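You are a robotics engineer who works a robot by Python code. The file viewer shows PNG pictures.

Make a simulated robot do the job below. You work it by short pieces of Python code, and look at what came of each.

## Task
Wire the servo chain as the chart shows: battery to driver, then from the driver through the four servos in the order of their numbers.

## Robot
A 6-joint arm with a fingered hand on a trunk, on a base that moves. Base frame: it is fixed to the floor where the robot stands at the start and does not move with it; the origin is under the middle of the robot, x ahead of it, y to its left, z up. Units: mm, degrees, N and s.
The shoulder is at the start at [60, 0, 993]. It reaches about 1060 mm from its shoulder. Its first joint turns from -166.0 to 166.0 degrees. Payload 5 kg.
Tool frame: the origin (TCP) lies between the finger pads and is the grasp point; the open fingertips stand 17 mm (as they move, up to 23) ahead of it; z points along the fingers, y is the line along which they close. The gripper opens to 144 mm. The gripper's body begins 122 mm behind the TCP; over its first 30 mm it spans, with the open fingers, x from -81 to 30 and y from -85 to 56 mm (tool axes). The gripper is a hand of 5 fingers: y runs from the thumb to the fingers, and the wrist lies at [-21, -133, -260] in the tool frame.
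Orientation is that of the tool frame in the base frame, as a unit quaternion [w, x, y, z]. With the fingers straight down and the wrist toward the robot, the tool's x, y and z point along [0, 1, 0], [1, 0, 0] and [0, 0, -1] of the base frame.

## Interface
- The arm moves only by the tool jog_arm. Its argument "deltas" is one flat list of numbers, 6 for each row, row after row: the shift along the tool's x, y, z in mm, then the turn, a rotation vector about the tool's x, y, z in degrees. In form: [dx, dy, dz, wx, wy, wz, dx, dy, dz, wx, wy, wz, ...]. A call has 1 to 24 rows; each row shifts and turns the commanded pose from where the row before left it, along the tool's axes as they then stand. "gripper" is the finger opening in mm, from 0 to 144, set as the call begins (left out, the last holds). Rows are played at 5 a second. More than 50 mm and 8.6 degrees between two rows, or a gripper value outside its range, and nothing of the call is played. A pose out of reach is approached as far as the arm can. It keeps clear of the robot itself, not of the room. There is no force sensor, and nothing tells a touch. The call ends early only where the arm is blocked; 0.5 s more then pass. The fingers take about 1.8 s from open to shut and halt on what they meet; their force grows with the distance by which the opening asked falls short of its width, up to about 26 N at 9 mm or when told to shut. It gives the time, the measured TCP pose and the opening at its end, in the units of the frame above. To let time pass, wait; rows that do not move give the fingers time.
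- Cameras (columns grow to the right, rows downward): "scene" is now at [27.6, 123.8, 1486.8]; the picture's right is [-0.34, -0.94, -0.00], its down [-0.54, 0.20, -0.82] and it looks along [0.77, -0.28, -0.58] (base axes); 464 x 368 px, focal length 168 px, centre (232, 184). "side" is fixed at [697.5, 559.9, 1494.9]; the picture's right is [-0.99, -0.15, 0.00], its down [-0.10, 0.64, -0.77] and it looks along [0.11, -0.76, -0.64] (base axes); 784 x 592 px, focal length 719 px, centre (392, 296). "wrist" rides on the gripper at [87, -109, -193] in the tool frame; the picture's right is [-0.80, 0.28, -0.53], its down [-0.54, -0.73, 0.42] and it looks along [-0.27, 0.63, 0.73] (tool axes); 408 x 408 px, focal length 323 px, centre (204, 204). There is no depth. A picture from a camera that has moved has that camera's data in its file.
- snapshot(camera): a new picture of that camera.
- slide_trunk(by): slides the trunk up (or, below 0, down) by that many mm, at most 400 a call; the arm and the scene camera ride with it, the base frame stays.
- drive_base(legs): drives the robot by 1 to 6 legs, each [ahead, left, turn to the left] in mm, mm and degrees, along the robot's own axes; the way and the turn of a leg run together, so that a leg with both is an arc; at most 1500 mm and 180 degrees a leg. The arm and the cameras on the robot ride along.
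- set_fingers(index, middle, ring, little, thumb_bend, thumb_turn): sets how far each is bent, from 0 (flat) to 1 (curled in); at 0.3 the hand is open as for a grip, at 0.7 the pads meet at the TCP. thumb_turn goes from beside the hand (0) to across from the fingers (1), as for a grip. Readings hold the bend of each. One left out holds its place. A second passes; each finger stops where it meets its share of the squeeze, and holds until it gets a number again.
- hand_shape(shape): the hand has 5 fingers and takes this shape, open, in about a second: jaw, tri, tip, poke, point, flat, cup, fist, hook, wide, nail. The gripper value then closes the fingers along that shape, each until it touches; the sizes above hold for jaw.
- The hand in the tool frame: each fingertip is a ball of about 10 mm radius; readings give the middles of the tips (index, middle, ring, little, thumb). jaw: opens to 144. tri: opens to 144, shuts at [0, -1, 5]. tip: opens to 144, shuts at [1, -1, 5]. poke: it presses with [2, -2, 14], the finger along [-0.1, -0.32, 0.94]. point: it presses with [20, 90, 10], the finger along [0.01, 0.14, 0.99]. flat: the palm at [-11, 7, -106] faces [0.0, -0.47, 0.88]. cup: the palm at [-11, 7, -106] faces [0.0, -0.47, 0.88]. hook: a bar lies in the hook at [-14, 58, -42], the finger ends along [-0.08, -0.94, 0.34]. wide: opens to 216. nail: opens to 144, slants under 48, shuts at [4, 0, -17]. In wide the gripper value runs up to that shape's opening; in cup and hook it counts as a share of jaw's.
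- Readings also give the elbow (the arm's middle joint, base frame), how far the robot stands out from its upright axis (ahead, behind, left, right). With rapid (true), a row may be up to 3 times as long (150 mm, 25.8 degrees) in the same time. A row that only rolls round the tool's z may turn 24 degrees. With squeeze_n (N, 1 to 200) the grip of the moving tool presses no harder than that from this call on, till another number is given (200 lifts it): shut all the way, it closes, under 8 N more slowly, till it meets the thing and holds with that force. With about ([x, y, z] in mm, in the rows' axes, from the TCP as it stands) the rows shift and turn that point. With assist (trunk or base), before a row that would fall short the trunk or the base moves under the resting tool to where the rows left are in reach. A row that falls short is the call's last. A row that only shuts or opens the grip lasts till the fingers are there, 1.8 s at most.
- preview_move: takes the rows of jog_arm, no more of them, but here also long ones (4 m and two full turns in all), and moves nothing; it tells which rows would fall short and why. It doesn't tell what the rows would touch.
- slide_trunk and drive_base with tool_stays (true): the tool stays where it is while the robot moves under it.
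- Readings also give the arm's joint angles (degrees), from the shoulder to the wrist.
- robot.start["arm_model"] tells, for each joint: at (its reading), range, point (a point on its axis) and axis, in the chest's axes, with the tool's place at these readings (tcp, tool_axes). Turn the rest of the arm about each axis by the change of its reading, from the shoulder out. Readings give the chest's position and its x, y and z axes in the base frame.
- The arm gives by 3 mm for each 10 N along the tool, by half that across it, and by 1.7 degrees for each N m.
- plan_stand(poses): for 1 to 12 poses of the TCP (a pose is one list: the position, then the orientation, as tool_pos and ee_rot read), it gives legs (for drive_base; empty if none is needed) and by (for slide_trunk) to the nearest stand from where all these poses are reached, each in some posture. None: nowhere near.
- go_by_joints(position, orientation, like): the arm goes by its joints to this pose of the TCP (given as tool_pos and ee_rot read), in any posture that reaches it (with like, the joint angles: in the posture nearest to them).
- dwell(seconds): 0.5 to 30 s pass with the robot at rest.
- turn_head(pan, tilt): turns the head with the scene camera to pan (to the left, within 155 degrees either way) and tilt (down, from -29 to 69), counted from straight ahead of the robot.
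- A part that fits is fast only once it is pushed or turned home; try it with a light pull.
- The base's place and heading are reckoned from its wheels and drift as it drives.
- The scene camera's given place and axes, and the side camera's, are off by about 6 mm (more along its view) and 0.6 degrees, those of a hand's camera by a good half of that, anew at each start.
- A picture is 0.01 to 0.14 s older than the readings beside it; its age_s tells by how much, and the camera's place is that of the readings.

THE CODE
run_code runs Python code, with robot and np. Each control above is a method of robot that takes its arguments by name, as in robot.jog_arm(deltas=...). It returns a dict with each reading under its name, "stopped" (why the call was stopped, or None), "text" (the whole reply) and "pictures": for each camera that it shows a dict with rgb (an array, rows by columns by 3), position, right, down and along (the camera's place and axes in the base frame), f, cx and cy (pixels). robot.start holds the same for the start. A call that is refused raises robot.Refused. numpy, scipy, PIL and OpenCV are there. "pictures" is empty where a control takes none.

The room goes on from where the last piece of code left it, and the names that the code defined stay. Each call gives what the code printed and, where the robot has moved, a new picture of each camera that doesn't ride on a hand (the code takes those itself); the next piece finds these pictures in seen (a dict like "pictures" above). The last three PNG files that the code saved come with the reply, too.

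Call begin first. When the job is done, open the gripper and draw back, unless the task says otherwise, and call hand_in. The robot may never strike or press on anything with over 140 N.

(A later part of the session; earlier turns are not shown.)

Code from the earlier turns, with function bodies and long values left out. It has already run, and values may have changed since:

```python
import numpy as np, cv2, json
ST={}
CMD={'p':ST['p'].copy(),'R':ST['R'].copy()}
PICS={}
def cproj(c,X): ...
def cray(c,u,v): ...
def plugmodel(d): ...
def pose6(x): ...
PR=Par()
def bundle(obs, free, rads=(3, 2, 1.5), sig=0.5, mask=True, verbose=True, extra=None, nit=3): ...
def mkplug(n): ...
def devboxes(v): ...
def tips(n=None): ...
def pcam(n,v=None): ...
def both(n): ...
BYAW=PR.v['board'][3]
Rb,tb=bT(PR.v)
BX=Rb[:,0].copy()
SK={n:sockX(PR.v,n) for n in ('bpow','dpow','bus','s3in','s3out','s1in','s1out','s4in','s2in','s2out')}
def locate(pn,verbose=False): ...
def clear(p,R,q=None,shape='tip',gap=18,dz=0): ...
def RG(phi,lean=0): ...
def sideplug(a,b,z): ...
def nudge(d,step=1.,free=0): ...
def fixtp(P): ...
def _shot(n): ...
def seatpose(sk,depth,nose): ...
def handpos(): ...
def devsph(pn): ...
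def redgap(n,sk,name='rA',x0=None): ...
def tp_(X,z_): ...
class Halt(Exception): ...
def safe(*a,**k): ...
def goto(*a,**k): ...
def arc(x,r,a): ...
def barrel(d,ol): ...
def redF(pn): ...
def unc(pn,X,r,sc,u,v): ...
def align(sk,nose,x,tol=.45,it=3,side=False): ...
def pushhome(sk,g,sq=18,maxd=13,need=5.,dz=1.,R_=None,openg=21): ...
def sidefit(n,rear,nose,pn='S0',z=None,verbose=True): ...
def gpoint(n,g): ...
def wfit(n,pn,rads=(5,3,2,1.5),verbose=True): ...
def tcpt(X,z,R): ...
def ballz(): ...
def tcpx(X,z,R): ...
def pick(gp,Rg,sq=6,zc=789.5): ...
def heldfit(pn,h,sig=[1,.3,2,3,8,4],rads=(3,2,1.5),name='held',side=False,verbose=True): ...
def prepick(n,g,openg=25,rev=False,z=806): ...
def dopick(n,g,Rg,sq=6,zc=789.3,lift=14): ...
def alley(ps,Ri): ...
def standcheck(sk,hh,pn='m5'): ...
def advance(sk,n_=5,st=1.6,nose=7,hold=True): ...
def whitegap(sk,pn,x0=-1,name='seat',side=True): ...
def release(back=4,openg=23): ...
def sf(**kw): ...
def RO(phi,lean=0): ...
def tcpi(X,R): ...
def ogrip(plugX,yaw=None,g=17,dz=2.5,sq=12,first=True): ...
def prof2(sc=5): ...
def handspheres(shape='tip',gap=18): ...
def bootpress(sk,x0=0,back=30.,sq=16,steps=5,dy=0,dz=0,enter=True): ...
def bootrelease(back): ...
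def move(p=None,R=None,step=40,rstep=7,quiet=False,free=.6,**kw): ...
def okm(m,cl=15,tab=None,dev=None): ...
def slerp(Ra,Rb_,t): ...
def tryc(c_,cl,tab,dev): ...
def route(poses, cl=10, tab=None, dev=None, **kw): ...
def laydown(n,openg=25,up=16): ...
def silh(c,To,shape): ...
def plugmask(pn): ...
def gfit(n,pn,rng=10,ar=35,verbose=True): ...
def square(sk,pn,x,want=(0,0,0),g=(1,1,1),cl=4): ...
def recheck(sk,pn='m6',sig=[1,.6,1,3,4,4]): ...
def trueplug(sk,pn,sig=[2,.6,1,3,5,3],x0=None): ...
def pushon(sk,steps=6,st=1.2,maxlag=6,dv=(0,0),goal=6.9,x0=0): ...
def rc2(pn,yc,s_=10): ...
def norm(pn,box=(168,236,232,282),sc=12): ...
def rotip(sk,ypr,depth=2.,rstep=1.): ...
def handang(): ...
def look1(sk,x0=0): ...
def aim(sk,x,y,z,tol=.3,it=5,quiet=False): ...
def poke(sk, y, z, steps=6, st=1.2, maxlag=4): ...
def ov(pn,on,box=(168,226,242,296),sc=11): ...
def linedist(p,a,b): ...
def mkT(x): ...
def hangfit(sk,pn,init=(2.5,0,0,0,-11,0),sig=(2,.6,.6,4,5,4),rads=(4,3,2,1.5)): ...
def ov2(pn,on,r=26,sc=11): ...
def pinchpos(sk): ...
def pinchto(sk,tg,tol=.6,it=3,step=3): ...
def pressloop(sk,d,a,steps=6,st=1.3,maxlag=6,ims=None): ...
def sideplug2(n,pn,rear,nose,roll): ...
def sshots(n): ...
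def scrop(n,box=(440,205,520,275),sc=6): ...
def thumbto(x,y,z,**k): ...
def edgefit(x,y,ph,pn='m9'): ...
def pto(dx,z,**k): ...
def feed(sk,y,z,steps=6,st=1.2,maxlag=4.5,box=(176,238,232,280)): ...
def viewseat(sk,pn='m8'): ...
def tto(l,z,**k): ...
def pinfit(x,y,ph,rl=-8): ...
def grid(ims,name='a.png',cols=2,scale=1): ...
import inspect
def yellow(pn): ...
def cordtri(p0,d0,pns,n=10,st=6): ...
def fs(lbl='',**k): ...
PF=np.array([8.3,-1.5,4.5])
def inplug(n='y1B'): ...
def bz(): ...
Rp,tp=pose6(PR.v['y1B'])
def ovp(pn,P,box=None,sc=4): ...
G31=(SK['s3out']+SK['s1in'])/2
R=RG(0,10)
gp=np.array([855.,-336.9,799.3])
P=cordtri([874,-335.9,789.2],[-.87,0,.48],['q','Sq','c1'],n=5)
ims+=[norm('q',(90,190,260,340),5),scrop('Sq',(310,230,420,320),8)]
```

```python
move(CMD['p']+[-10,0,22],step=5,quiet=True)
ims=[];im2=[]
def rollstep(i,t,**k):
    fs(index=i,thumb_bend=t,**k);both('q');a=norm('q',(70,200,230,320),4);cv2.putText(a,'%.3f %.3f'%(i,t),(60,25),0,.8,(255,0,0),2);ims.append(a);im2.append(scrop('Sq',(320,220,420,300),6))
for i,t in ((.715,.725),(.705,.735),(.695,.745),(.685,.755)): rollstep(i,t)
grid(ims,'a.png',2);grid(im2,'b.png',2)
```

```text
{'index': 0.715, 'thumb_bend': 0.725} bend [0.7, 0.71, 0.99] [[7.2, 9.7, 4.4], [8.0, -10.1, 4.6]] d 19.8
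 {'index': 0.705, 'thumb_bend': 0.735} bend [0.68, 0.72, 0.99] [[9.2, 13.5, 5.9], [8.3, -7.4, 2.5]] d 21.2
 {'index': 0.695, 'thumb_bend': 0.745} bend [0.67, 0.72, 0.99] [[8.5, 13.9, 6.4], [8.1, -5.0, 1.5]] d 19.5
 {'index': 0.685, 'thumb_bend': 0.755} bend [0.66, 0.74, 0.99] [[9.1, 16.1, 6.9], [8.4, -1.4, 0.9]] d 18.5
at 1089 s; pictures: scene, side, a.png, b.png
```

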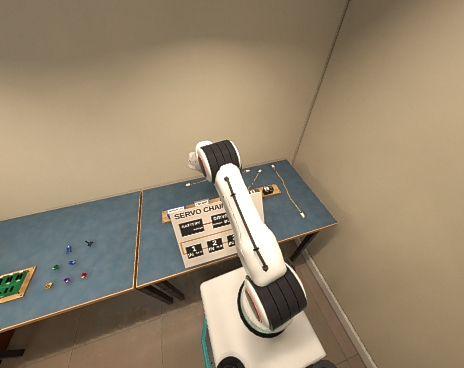

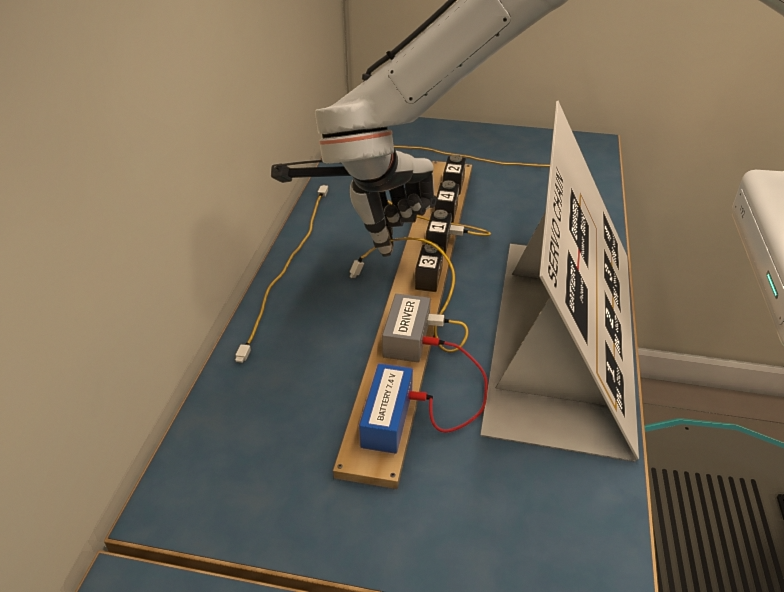

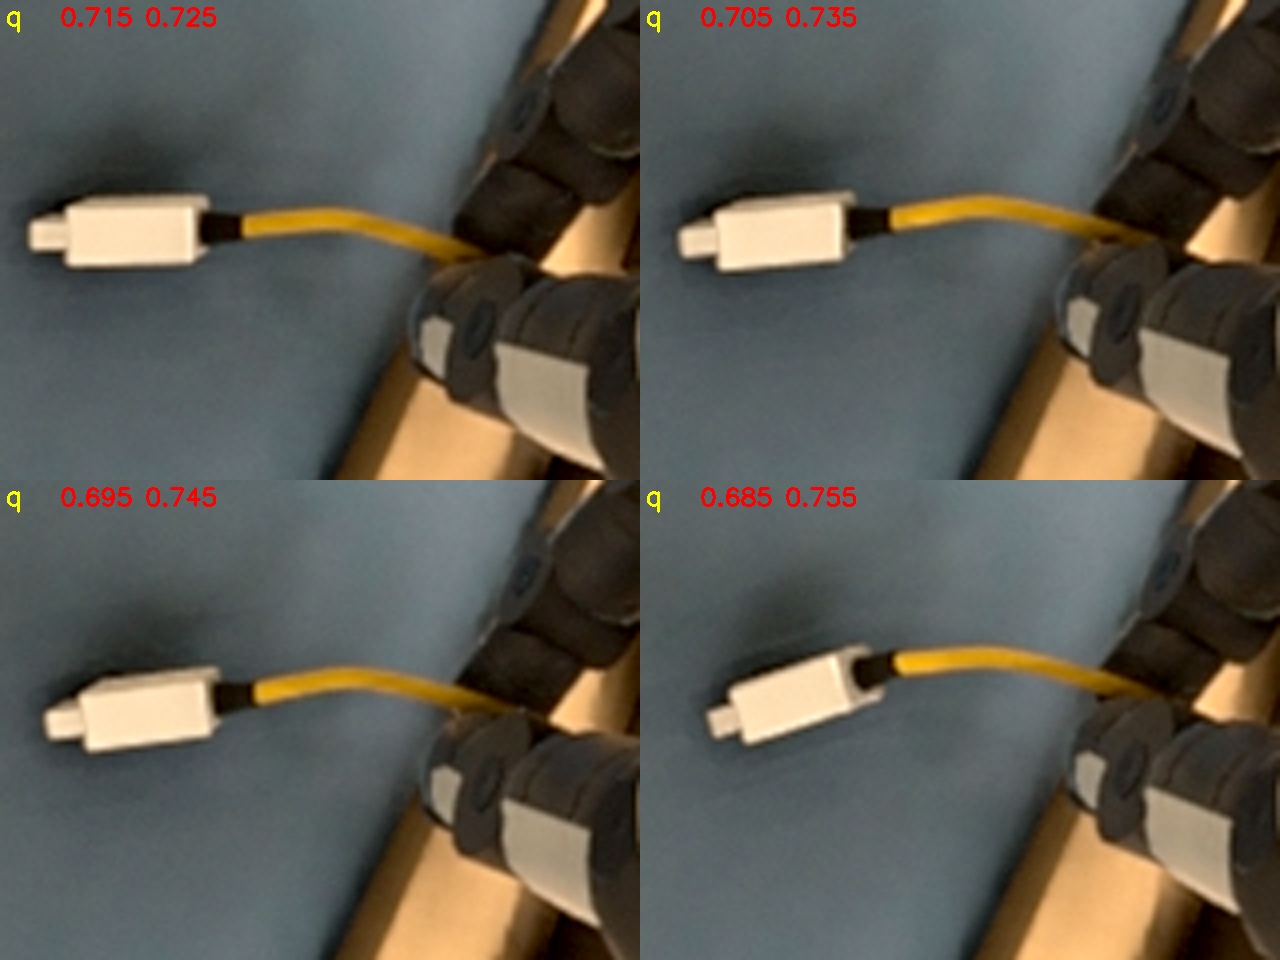

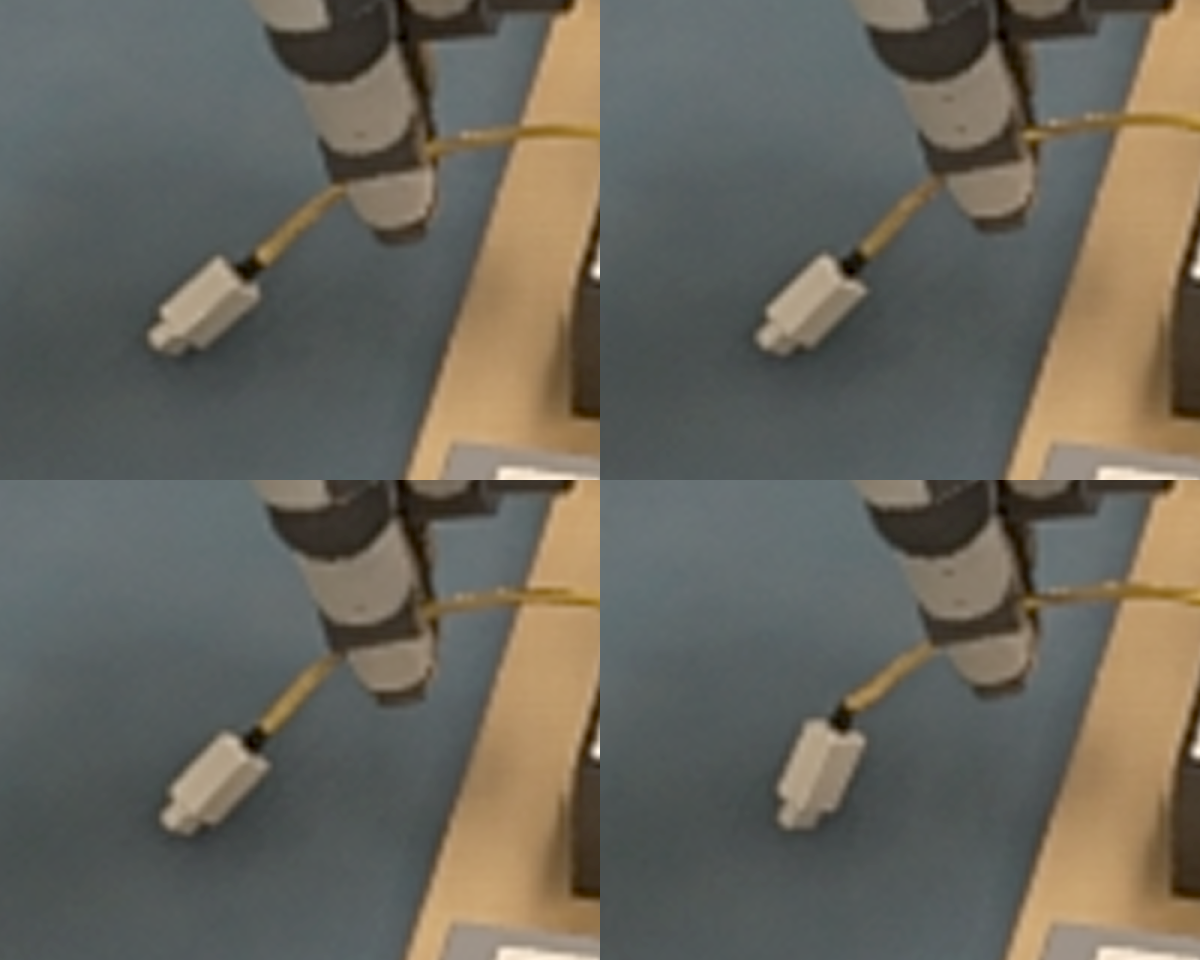

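```python
def whitew(pn):
    im=PICS[pn]['rgb'].astype(np.float32);r,g,b=im[...,0],im[...,1],im[...,2]
    m=(r>b*1.05)&(b>r*.55)&(r+g+b>270)
    return np.where(m,1.,-.6)
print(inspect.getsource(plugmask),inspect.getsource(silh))
def tri(pa,ua,pb,ub):
    o1,d1=cray(pcam(pa),*ua);o2,d2=cray(pcam(pb),*ub);d1=d1/np.linalg.norm(d1);d2=d2/np.linalg.norm(d2)
    t=np.linalg.lstsq(np.c_[d1,-d2],o2-o1,rcond=None)[0];a=o1+d1*t[0];b=o2+d2*t[1];return (a+b)/2,np.linalg.norm(a-b)
# last picture: nose tip and boot
A,e=tri('q',(70+(708-640)/4,200+(724-480)/4),'Sq',(320+(797-600)/6,220+(820-480)/6));B,e2=tri('q',(70+(858-640)/4,200+(675-480)/4),'Sq',(320+(836-600)/6,220+(730-480)/6))
d=A-B;print(A,B,e,e2,np.linalg.norm(d),np.degrees(np.arctan2(d[1],d[0])),np.degrees(np.arcsin(-d[2]/np.linalg.norm(d))))
```

```text
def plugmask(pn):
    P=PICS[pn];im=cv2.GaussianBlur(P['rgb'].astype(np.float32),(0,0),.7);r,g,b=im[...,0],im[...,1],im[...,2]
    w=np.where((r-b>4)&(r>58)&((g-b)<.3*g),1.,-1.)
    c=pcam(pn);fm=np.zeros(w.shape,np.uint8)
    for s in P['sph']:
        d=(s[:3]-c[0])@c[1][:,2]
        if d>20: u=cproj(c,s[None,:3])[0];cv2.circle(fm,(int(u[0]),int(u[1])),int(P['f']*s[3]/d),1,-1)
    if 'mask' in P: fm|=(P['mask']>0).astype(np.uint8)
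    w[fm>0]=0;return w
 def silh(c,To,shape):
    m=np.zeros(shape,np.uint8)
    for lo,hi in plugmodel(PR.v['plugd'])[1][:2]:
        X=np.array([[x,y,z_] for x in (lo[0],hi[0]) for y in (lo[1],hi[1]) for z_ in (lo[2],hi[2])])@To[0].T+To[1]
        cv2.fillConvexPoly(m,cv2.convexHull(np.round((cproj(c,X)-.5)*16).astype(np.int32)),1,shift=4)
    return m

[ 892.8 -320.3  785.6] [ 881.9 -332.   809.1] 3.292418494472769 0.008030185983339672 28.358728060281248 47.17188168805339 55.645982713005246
at 1089 s; pictures: none, as the robot has not moved
```

```python
from scipy.optimize import minimize
def softmask(pn,box,up=3):
    P=PICS[pn];im=P['rgb'][box[1]:box[3],box[0]:box[2]].astype(np.float32);im=cv2.resize(im,None,fx=up,fy=up,interpolation=cv2.INTER_CUBIC);im=cv2.GaussianBlur(im,(0,0),up*.4)
    r,g,b=im[...,0],im[...,1],im[...,2];s=r+g+b+20
    w=np.clip((r-b-8)/8,-1,1);w=np.minimum(w,np.clip((r-85)/15,-1,1));w=np.minimum(w,np.clip((b/(r+1)-.58)/.05,-1,1))
    c=pcam(pn);fm=np.zeros(w.shape,np.uint8)
    for s in P.get('sph',[]):
        d=(s[:3]-c[0])@c[1][:,2]
        if d>20: u=(cproj(c,s[None,:3])[0]-box[:2])*up;cv2.circle(fm,(int(u[0]),int(u[1])),int(up*P['f']*s[3]/d),1,-1)
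    w[fm>0]=0;return w
CORN=[np.array([[x,y,z_] for x in (lo[0],hi[0]) for y in (lo[1],hi[1]) for z_ in (lo[2],hi[2])]) for lo,hi in plugmodel(PR.v['plugd'])[1][:2]]
def silfit(name,pns,v0,rolls=(-60,-30,0,30,60,90),it=260,sig=(3,3,3,10,10,15),seed=0):
    v0=np.array(v0,float);D=[];up=3
    for pn in pns:
        c=pcam(pn);R0,t0=pose6(v0);u=cproj(c,(t0-R0[:,0]*8)[None])[0].astype(int);box=np.array([max(u[0]-45,0),max(u[1]-45,0),u[0]+45,u[1]+45]);D.append((c,box,softmask(pn,box,up)))
    def sc(v):
        R=pose6(v)[0];t=v[:3]+R[:,0]*8;s=0
        for c,box,w in D:
            m=np.zeros(w.shape,np.uint8)
            for X in CORN: cv2.fillConvexPoly(m,cv2.convexHull(np.round(((cproj(c,X@R.T+t)-box[:2])*up-.5)*16).astype(np.int32)),1,shift=4)
            s+=w[m>0].sum()
        return s/up**2
    rng=np.random.default_rng(seed);out=[]
    for ro in rolls:
        v=v0.copy();v[:3]-=pose6(v0)[0][:,0]*8;v[5]+=ro;mu=v;sg=np.array(sig,float);best=(sc(v),v)
        for k in range(it//20):
            V=mu+rng.normal(size=(36,6))*sg;S=np.array([sc(x) for x in V]);o=np.argsort(-S)[:8];mu=V[o].mean(0);sg=.55*sg+.45*V[o].std(0)*1.25
            if S[o[0]]>best[0]: best=(S[o[0]],V[o[0]])
        v=best[1].copy();v[:3]+=pose6(v)[0][:,0]*8;out.append((best[0],v))
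    out.sort(key=lambda a:-a[0]);print('  ',[(round(s),round(v[5])) for s,v in out])
    PR.add(name,out[0][1],[2,2,2,5,5,8]);mkplug(name);print('  ',name,np.round(out[0][1],1));return out[0][1]
import time;t0=time.time()
v=silfit('y1B',['q','Sq'],[890,-323,791,47,55,-90]);print(time.time()-t0)
ims=[ov2('q',['y1B'],30,7),ov2('Sq',['y1B'],24,9)]
for i,t in ((.70,.74),(.715,.725),(.73,.71)):
    fs(index=i,thumb_bend=t);both('q');v=silfit('y1B',['q','Sq'],v,rolls=(-40,0,40));ims+=[ov2('q',['y1B'],30,7),ov2('Sq',['y1B'],24,9)]
grid(ims,'a.png',4)
```

```text
[(545, -89), (541, -90), (532, -79), (529, -128), (520, -88), (396, -22)]
   y1B [ 888.5 -324.4  789.4   46.3   70.6  -89.1]
1.9248168468475342
 {'index': 0.7, 'thumb_bend': 0.74} bend [0.66, 0.73, 0.99] [[9.1, 13.9, 6.9], [8.2, -4.8, 1.5]] d 19.5
   [(503, -128), (502, -105), (499, -85)]
   y1B [ 887.2 -325.3  785.6    8.7   88.4 -127.8]
 {'index': 0.715, 'thumb_bend': 0.725} bend [0.68, 0.71, 0.99] [[7.7, 12.4, 7.1], [8.3, -7.1, 3.0]] d 19.9
   [(498, -162), (482, -122), (468, -118)]
   y1B [ 888.8 -325.   787.4  -16.6   80.9 -161.8]
 {'index': 0.73, 'thumb_bend': 0.71} bend [0.7, 0.7, 0.99] [[8.0, 7.8, 5.0], [8.1, -10.4, 4.9]] d 18.2
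   [(527, -189), (526, -162), (504, -142)]
   y1B [ 888.7 -325.1  787.9  -45.7   82.2 -188.7]
at 1092 s; pictures: scene, side, a.png
```

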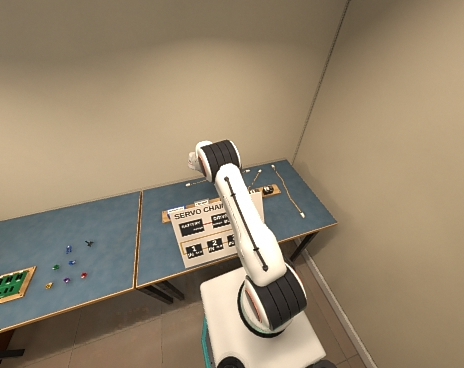

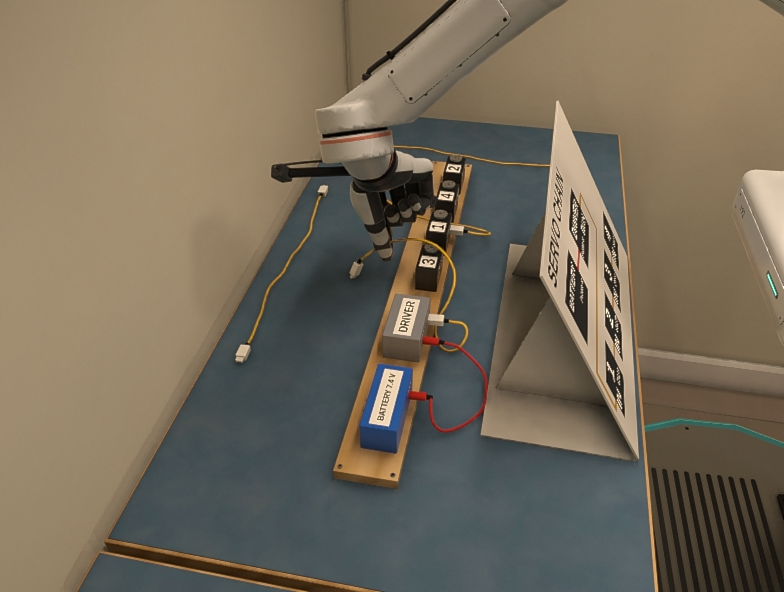

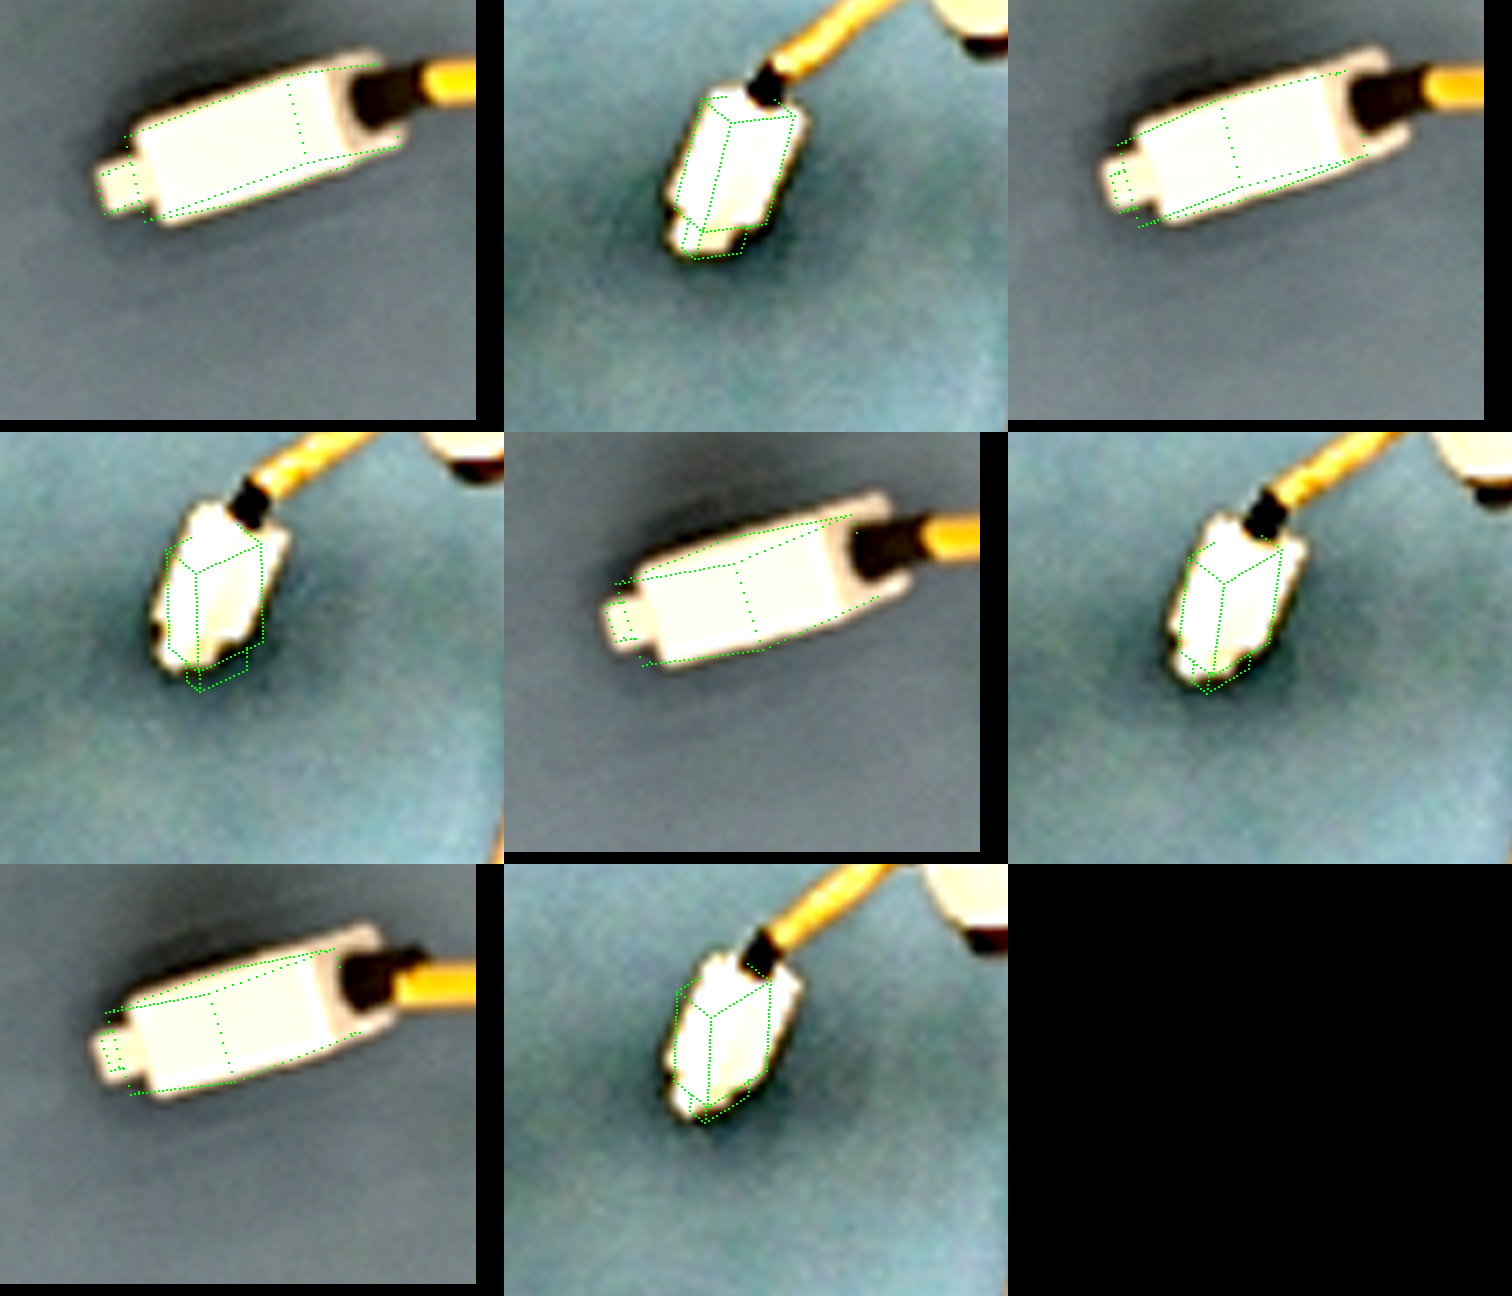

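```python
both('q');locate('q')
T=ST['p']+tips()@ST['R'].T;print(np.round(T,1))
c=pcam('q');print(np.round(cproj(c,T),1),np.round(cproj(pcam('Sq'),T),1))
grid([ovp('q',T,(130,215,260,310),7),ovp('Sq',T,(345,215,465,300),8)],'a.png')
```

```text
[[ 837.5 -347.5  833.5]
 [ 837.6 -329.3  833.6]]
[[197.5 258.6]
 [189.8 279.8]] [[388.1 245.5]
 [386.4 252.2]]
at 1092 s; pictures: a.png
```

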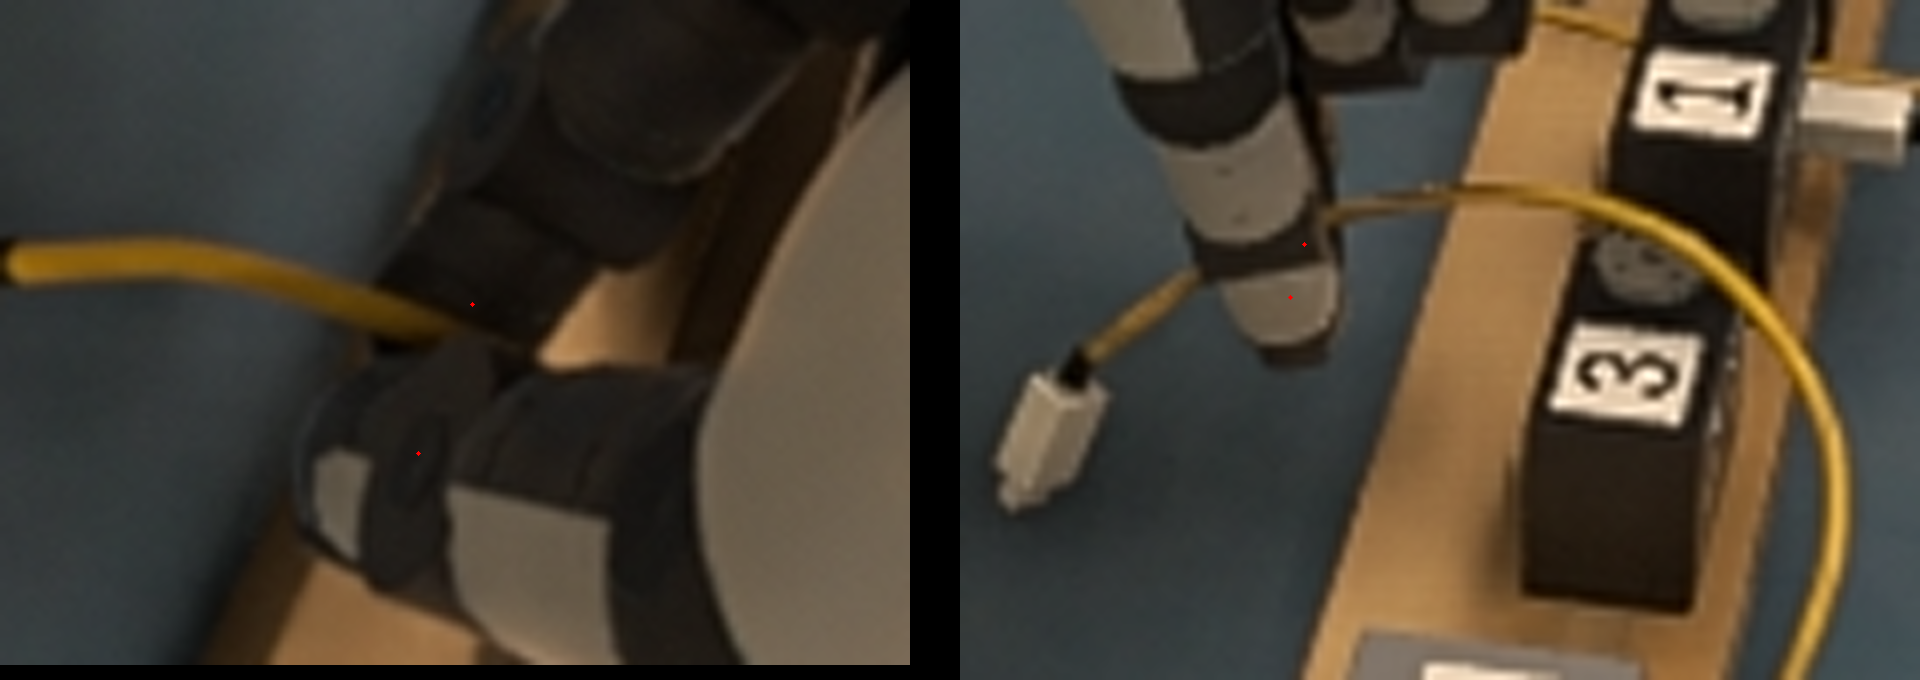

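```python
def hookto(X,R=None,**k):
    R=CMD['R'] if R is None else R;X=np.array(X,float);c=clear(X-R@PF,R,None,'tip',5);print(X,c)
    assert c['dev']>4 and c['wall']>10 and c['chart']>5
    move(X-R@PF,R,quiet=True,**k);both('q');return [norm('q',(40,190,240,340),4),scrop('Sq',(300,220,480,360),4.3)]
ims=hookto([850,-360,840],RG(-5,10),step=5,rstep=2)
ims+=hookto([860,-372,838],RG(-10,10),step=5,rstep=2)
grid(ims,'a.png',2)
```

```text
[ 850. -360.  840.] {'chart': 163, 'dev': 39, 'table': 51, 'wall': 46, 'rwall': 468}
[ 860. -372.  838.] {'chart': 171, 'dev': 49, 'table': 49, 'wall': 26, 'rwall': 456}
at 1095 s; pictures: scene, side, a.png
```

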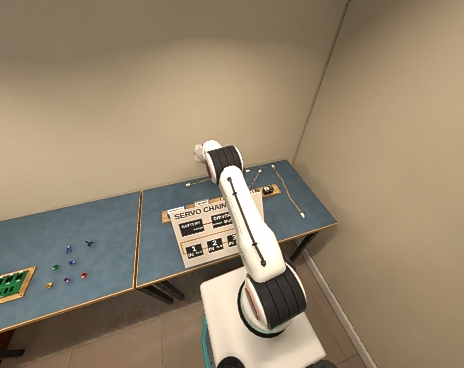

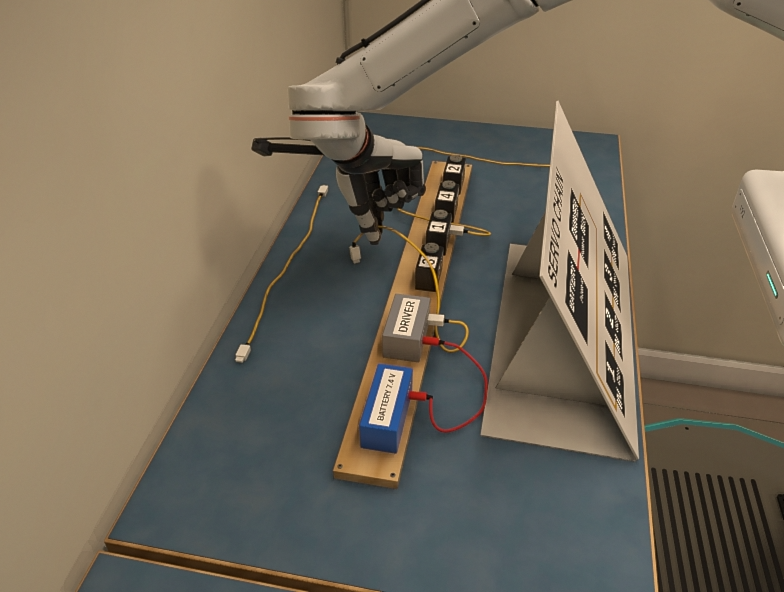

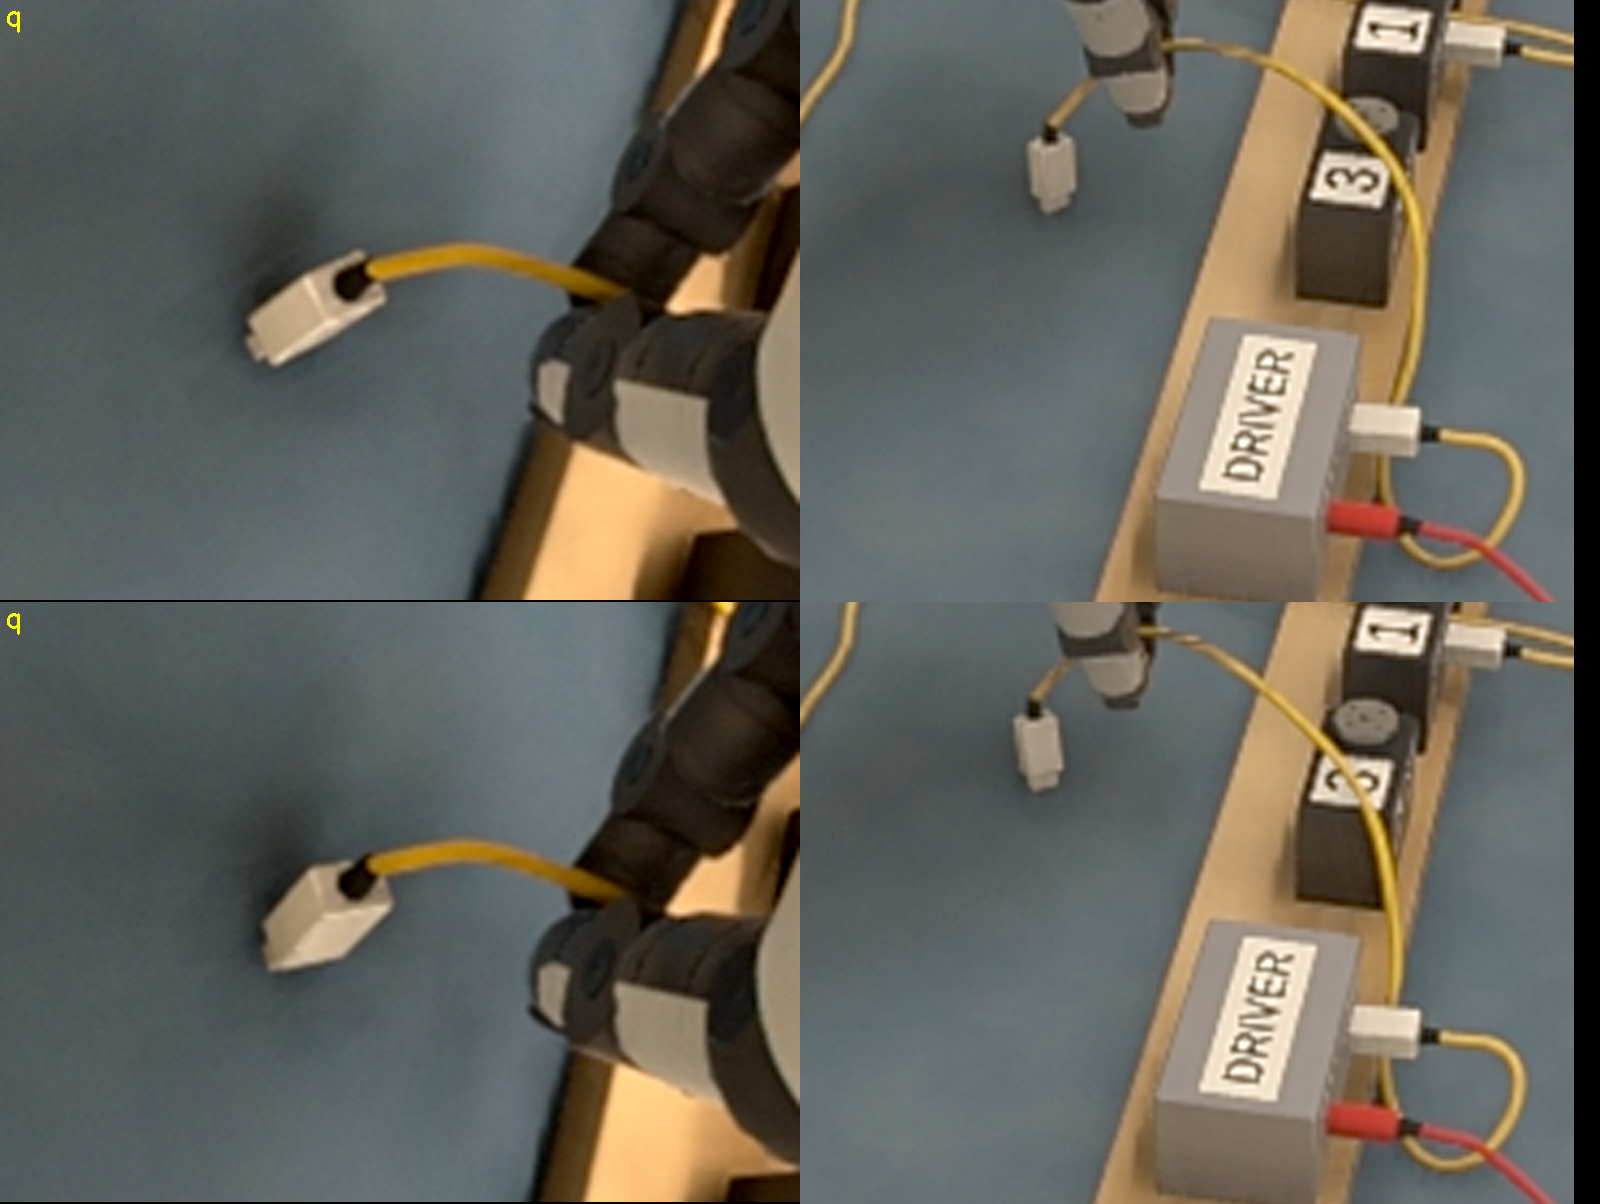

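```python
ims=hookto([860,-350,831],RG(-12,10),step=4,rstep=2)
ims+=hookto([855,-325,820],RG(-15,10),step=4,rstep=2)
ims+=hookto([850,-310,808],RG(-18,10),step=4,rstep=2)
grid(ims,'a.png',2)
```

```text
[ 860. -350.  831.] {'chart': 166, 'dev': 46, 'table': 42, 'wall': 24, 'rwall': 479}
[ 855. -325.  820.] {'chart': 159, 'dev': 36, 'table': 31, 'wall': 25, 'rwall': 504}
[ 850. -310.  808.] {'chart': 153, 'dev': 23, 'table': 19, 'wall': 27, 'rwall': 519}
at 1101 s; pictures: scene, side, a.png
```

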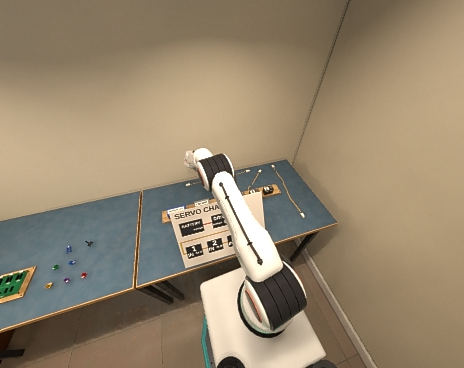

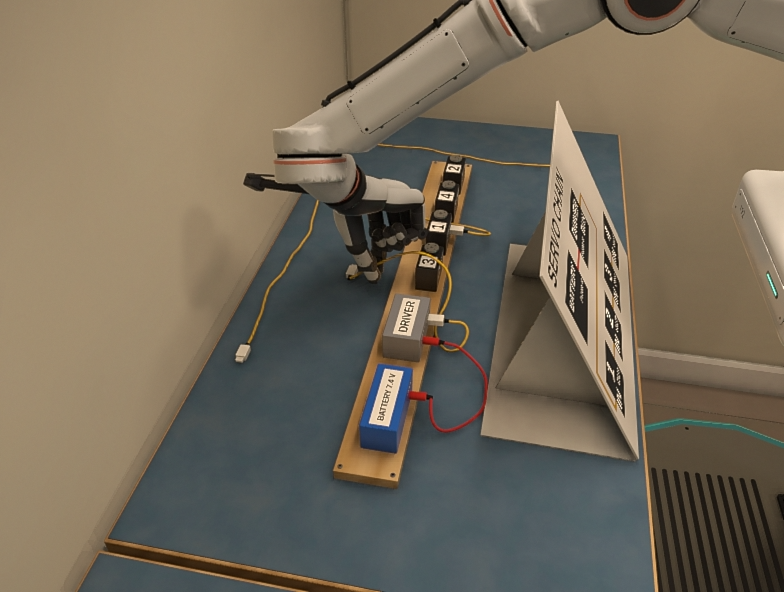

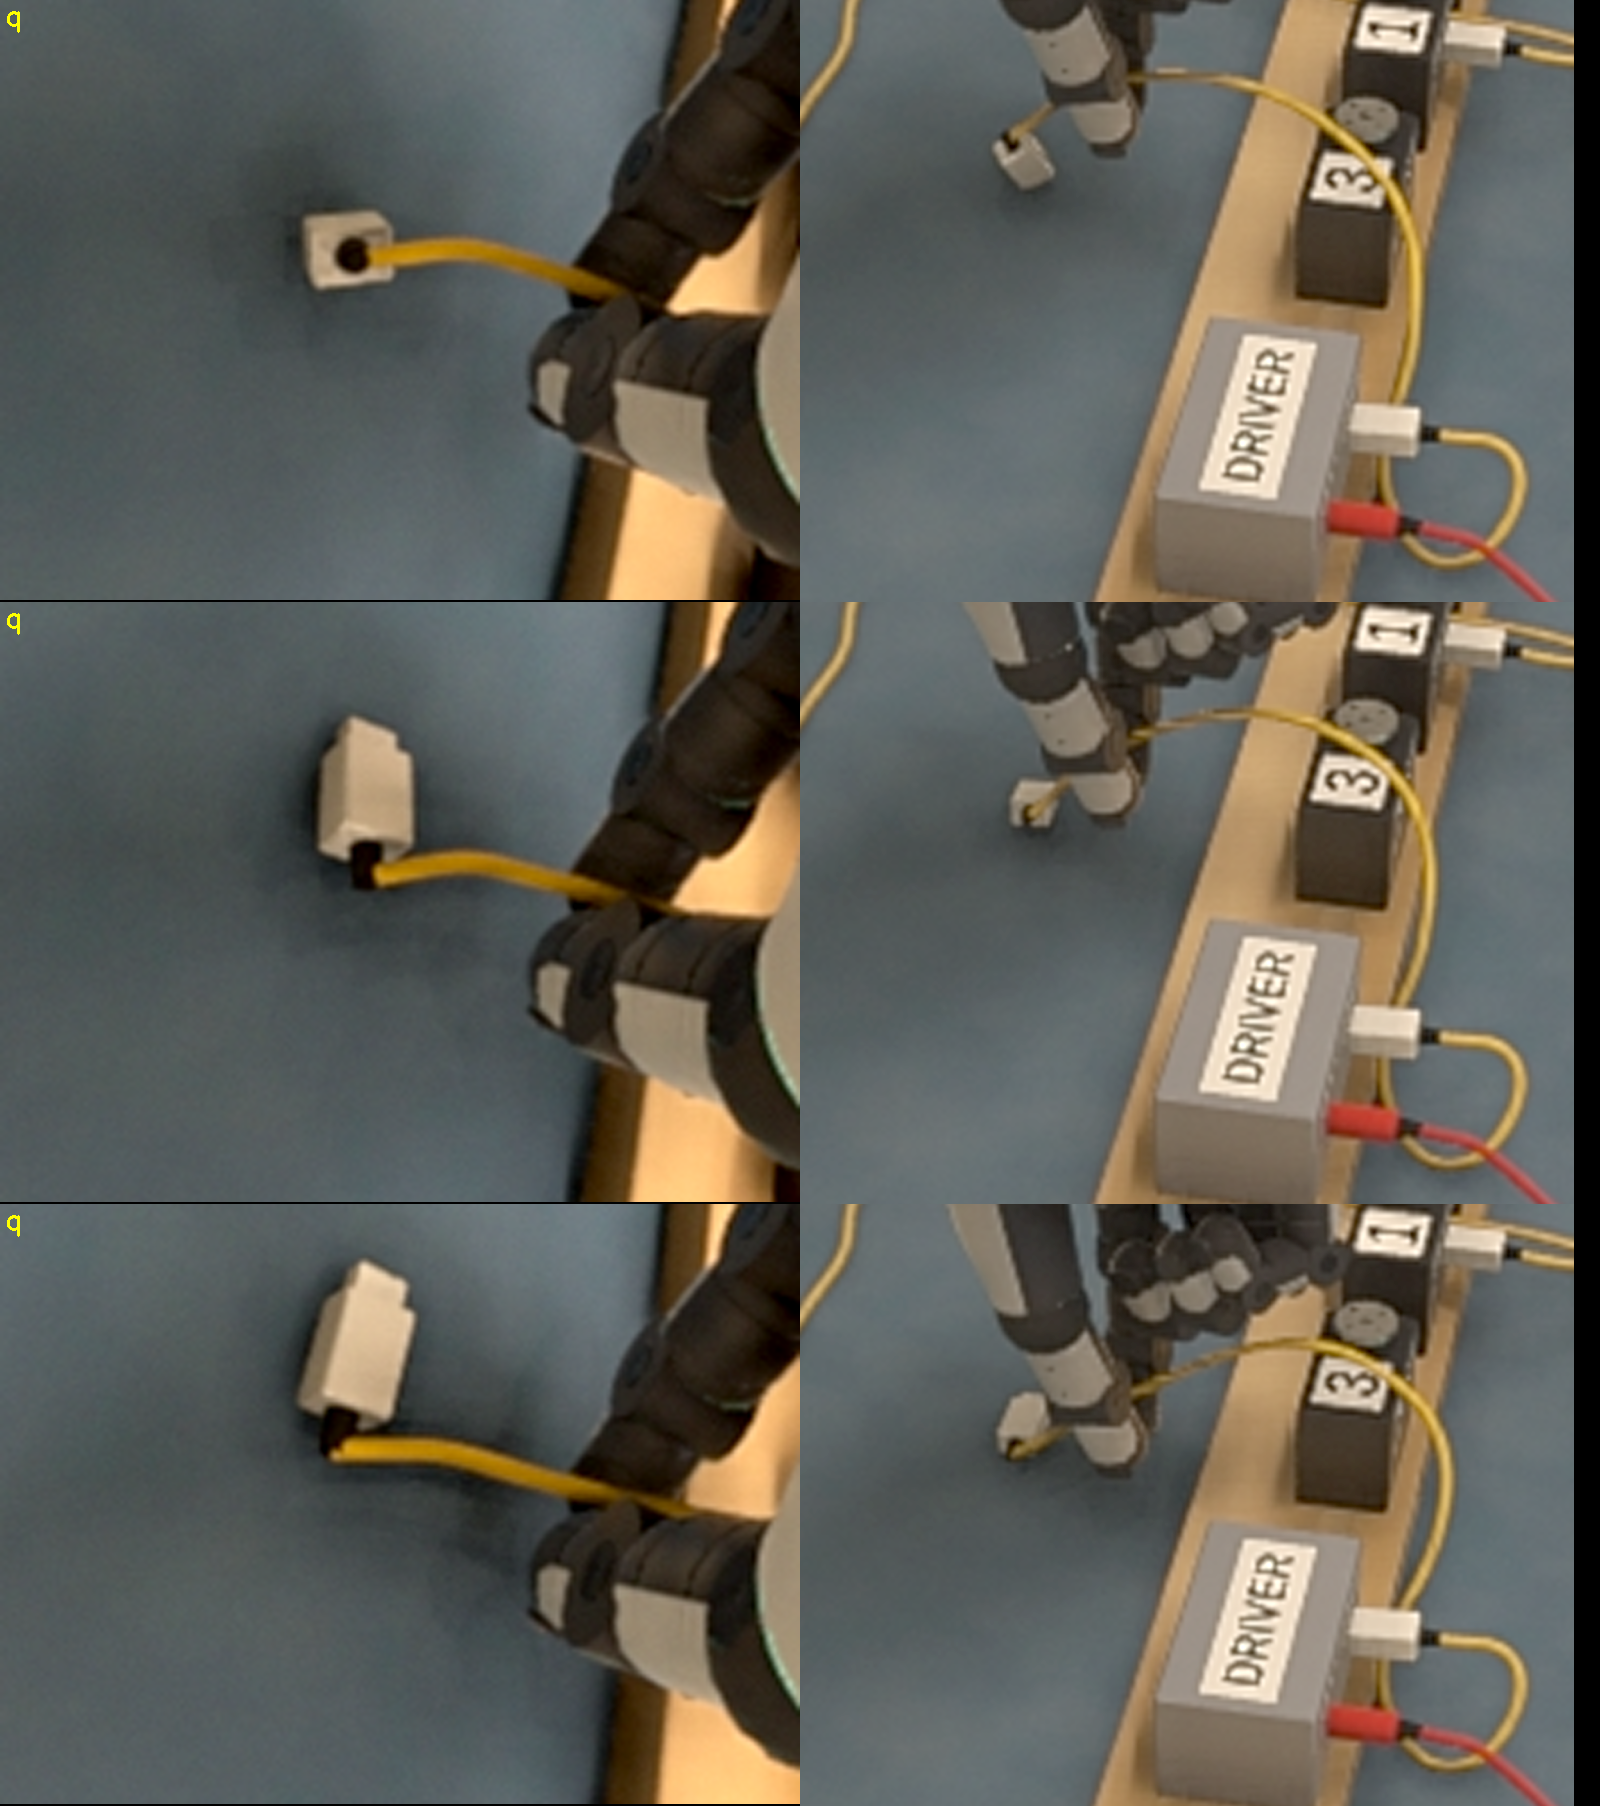

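```python
ims=hookto([842,-308,809],step=3,rstep=2)
ims+=hookto([834,-306,812],step=3,rstep=2)
grid(ims,'a.png',2)
```

```text
[ 842. -308.  809.] {'chart': 147, 'dev': 20, 'table': 20, 'wall': 35, 'rwall': 520}
[ 834. -306.  812.] {'chart': 141, 'dev': 16, 'table': 23, 'wall': 43, 'rwall': 522}
at 1103 s; pictures: scene, side, a.png
```

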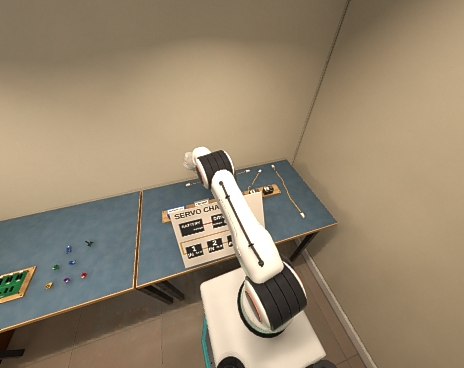

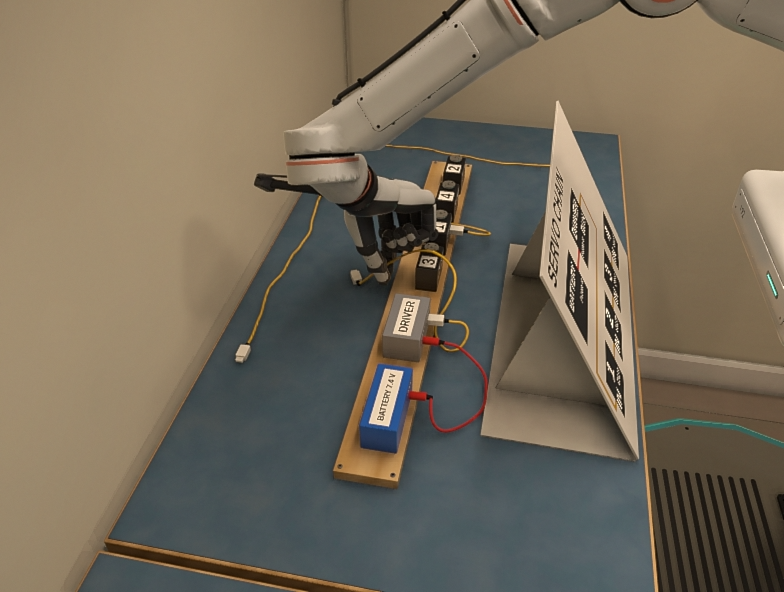

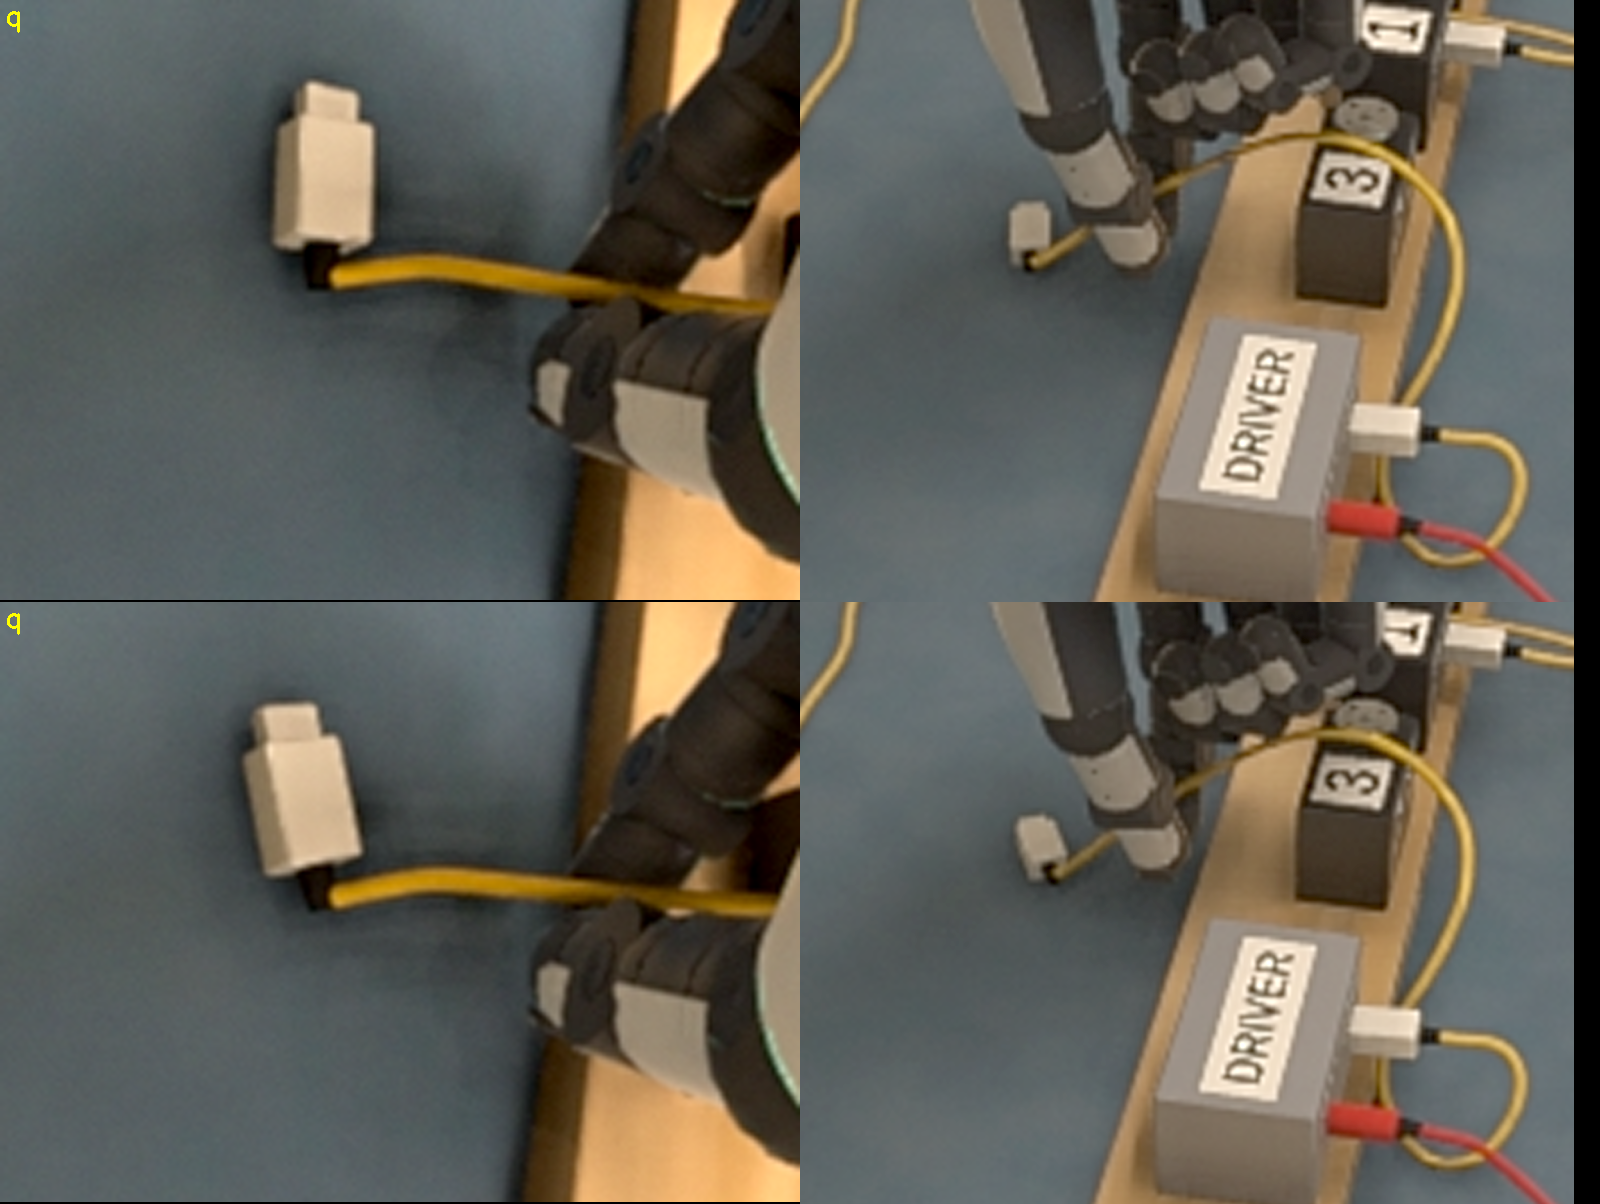

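```python
fs(index=.66,thumb_bend=.66)
move(CMD['p']+[8,0,35],step=6,quiet=True)
R=RG(-10,3);safe([(np.array([862,-335,850.])-R@PF,R)],cl=8,step=10,rstep=3)
both('q');locate('q');grid([norm('q',(40,150,260,340),4),scrop('Sq',(300,220,480,360),5)],'a.png')
```

```text
{'index': 0.66, 'thumb_bend': 0.66} bend [0.67, 0.66, 0.99] [[7.8, 15.9, 6.4], [6.7, -20.3, 4.9]] d 36.2
at [ 854.9 -335.3  853.6] err [ 1.1 -0.2 -1.3] [ 0.4  0.2 -0.1] gap 22.0 J [-5.9, 54.9, 0.0, 74.4, -60.5, 82.3, 100.3]
at 1107 s; pictures: scene, side, a.png
```

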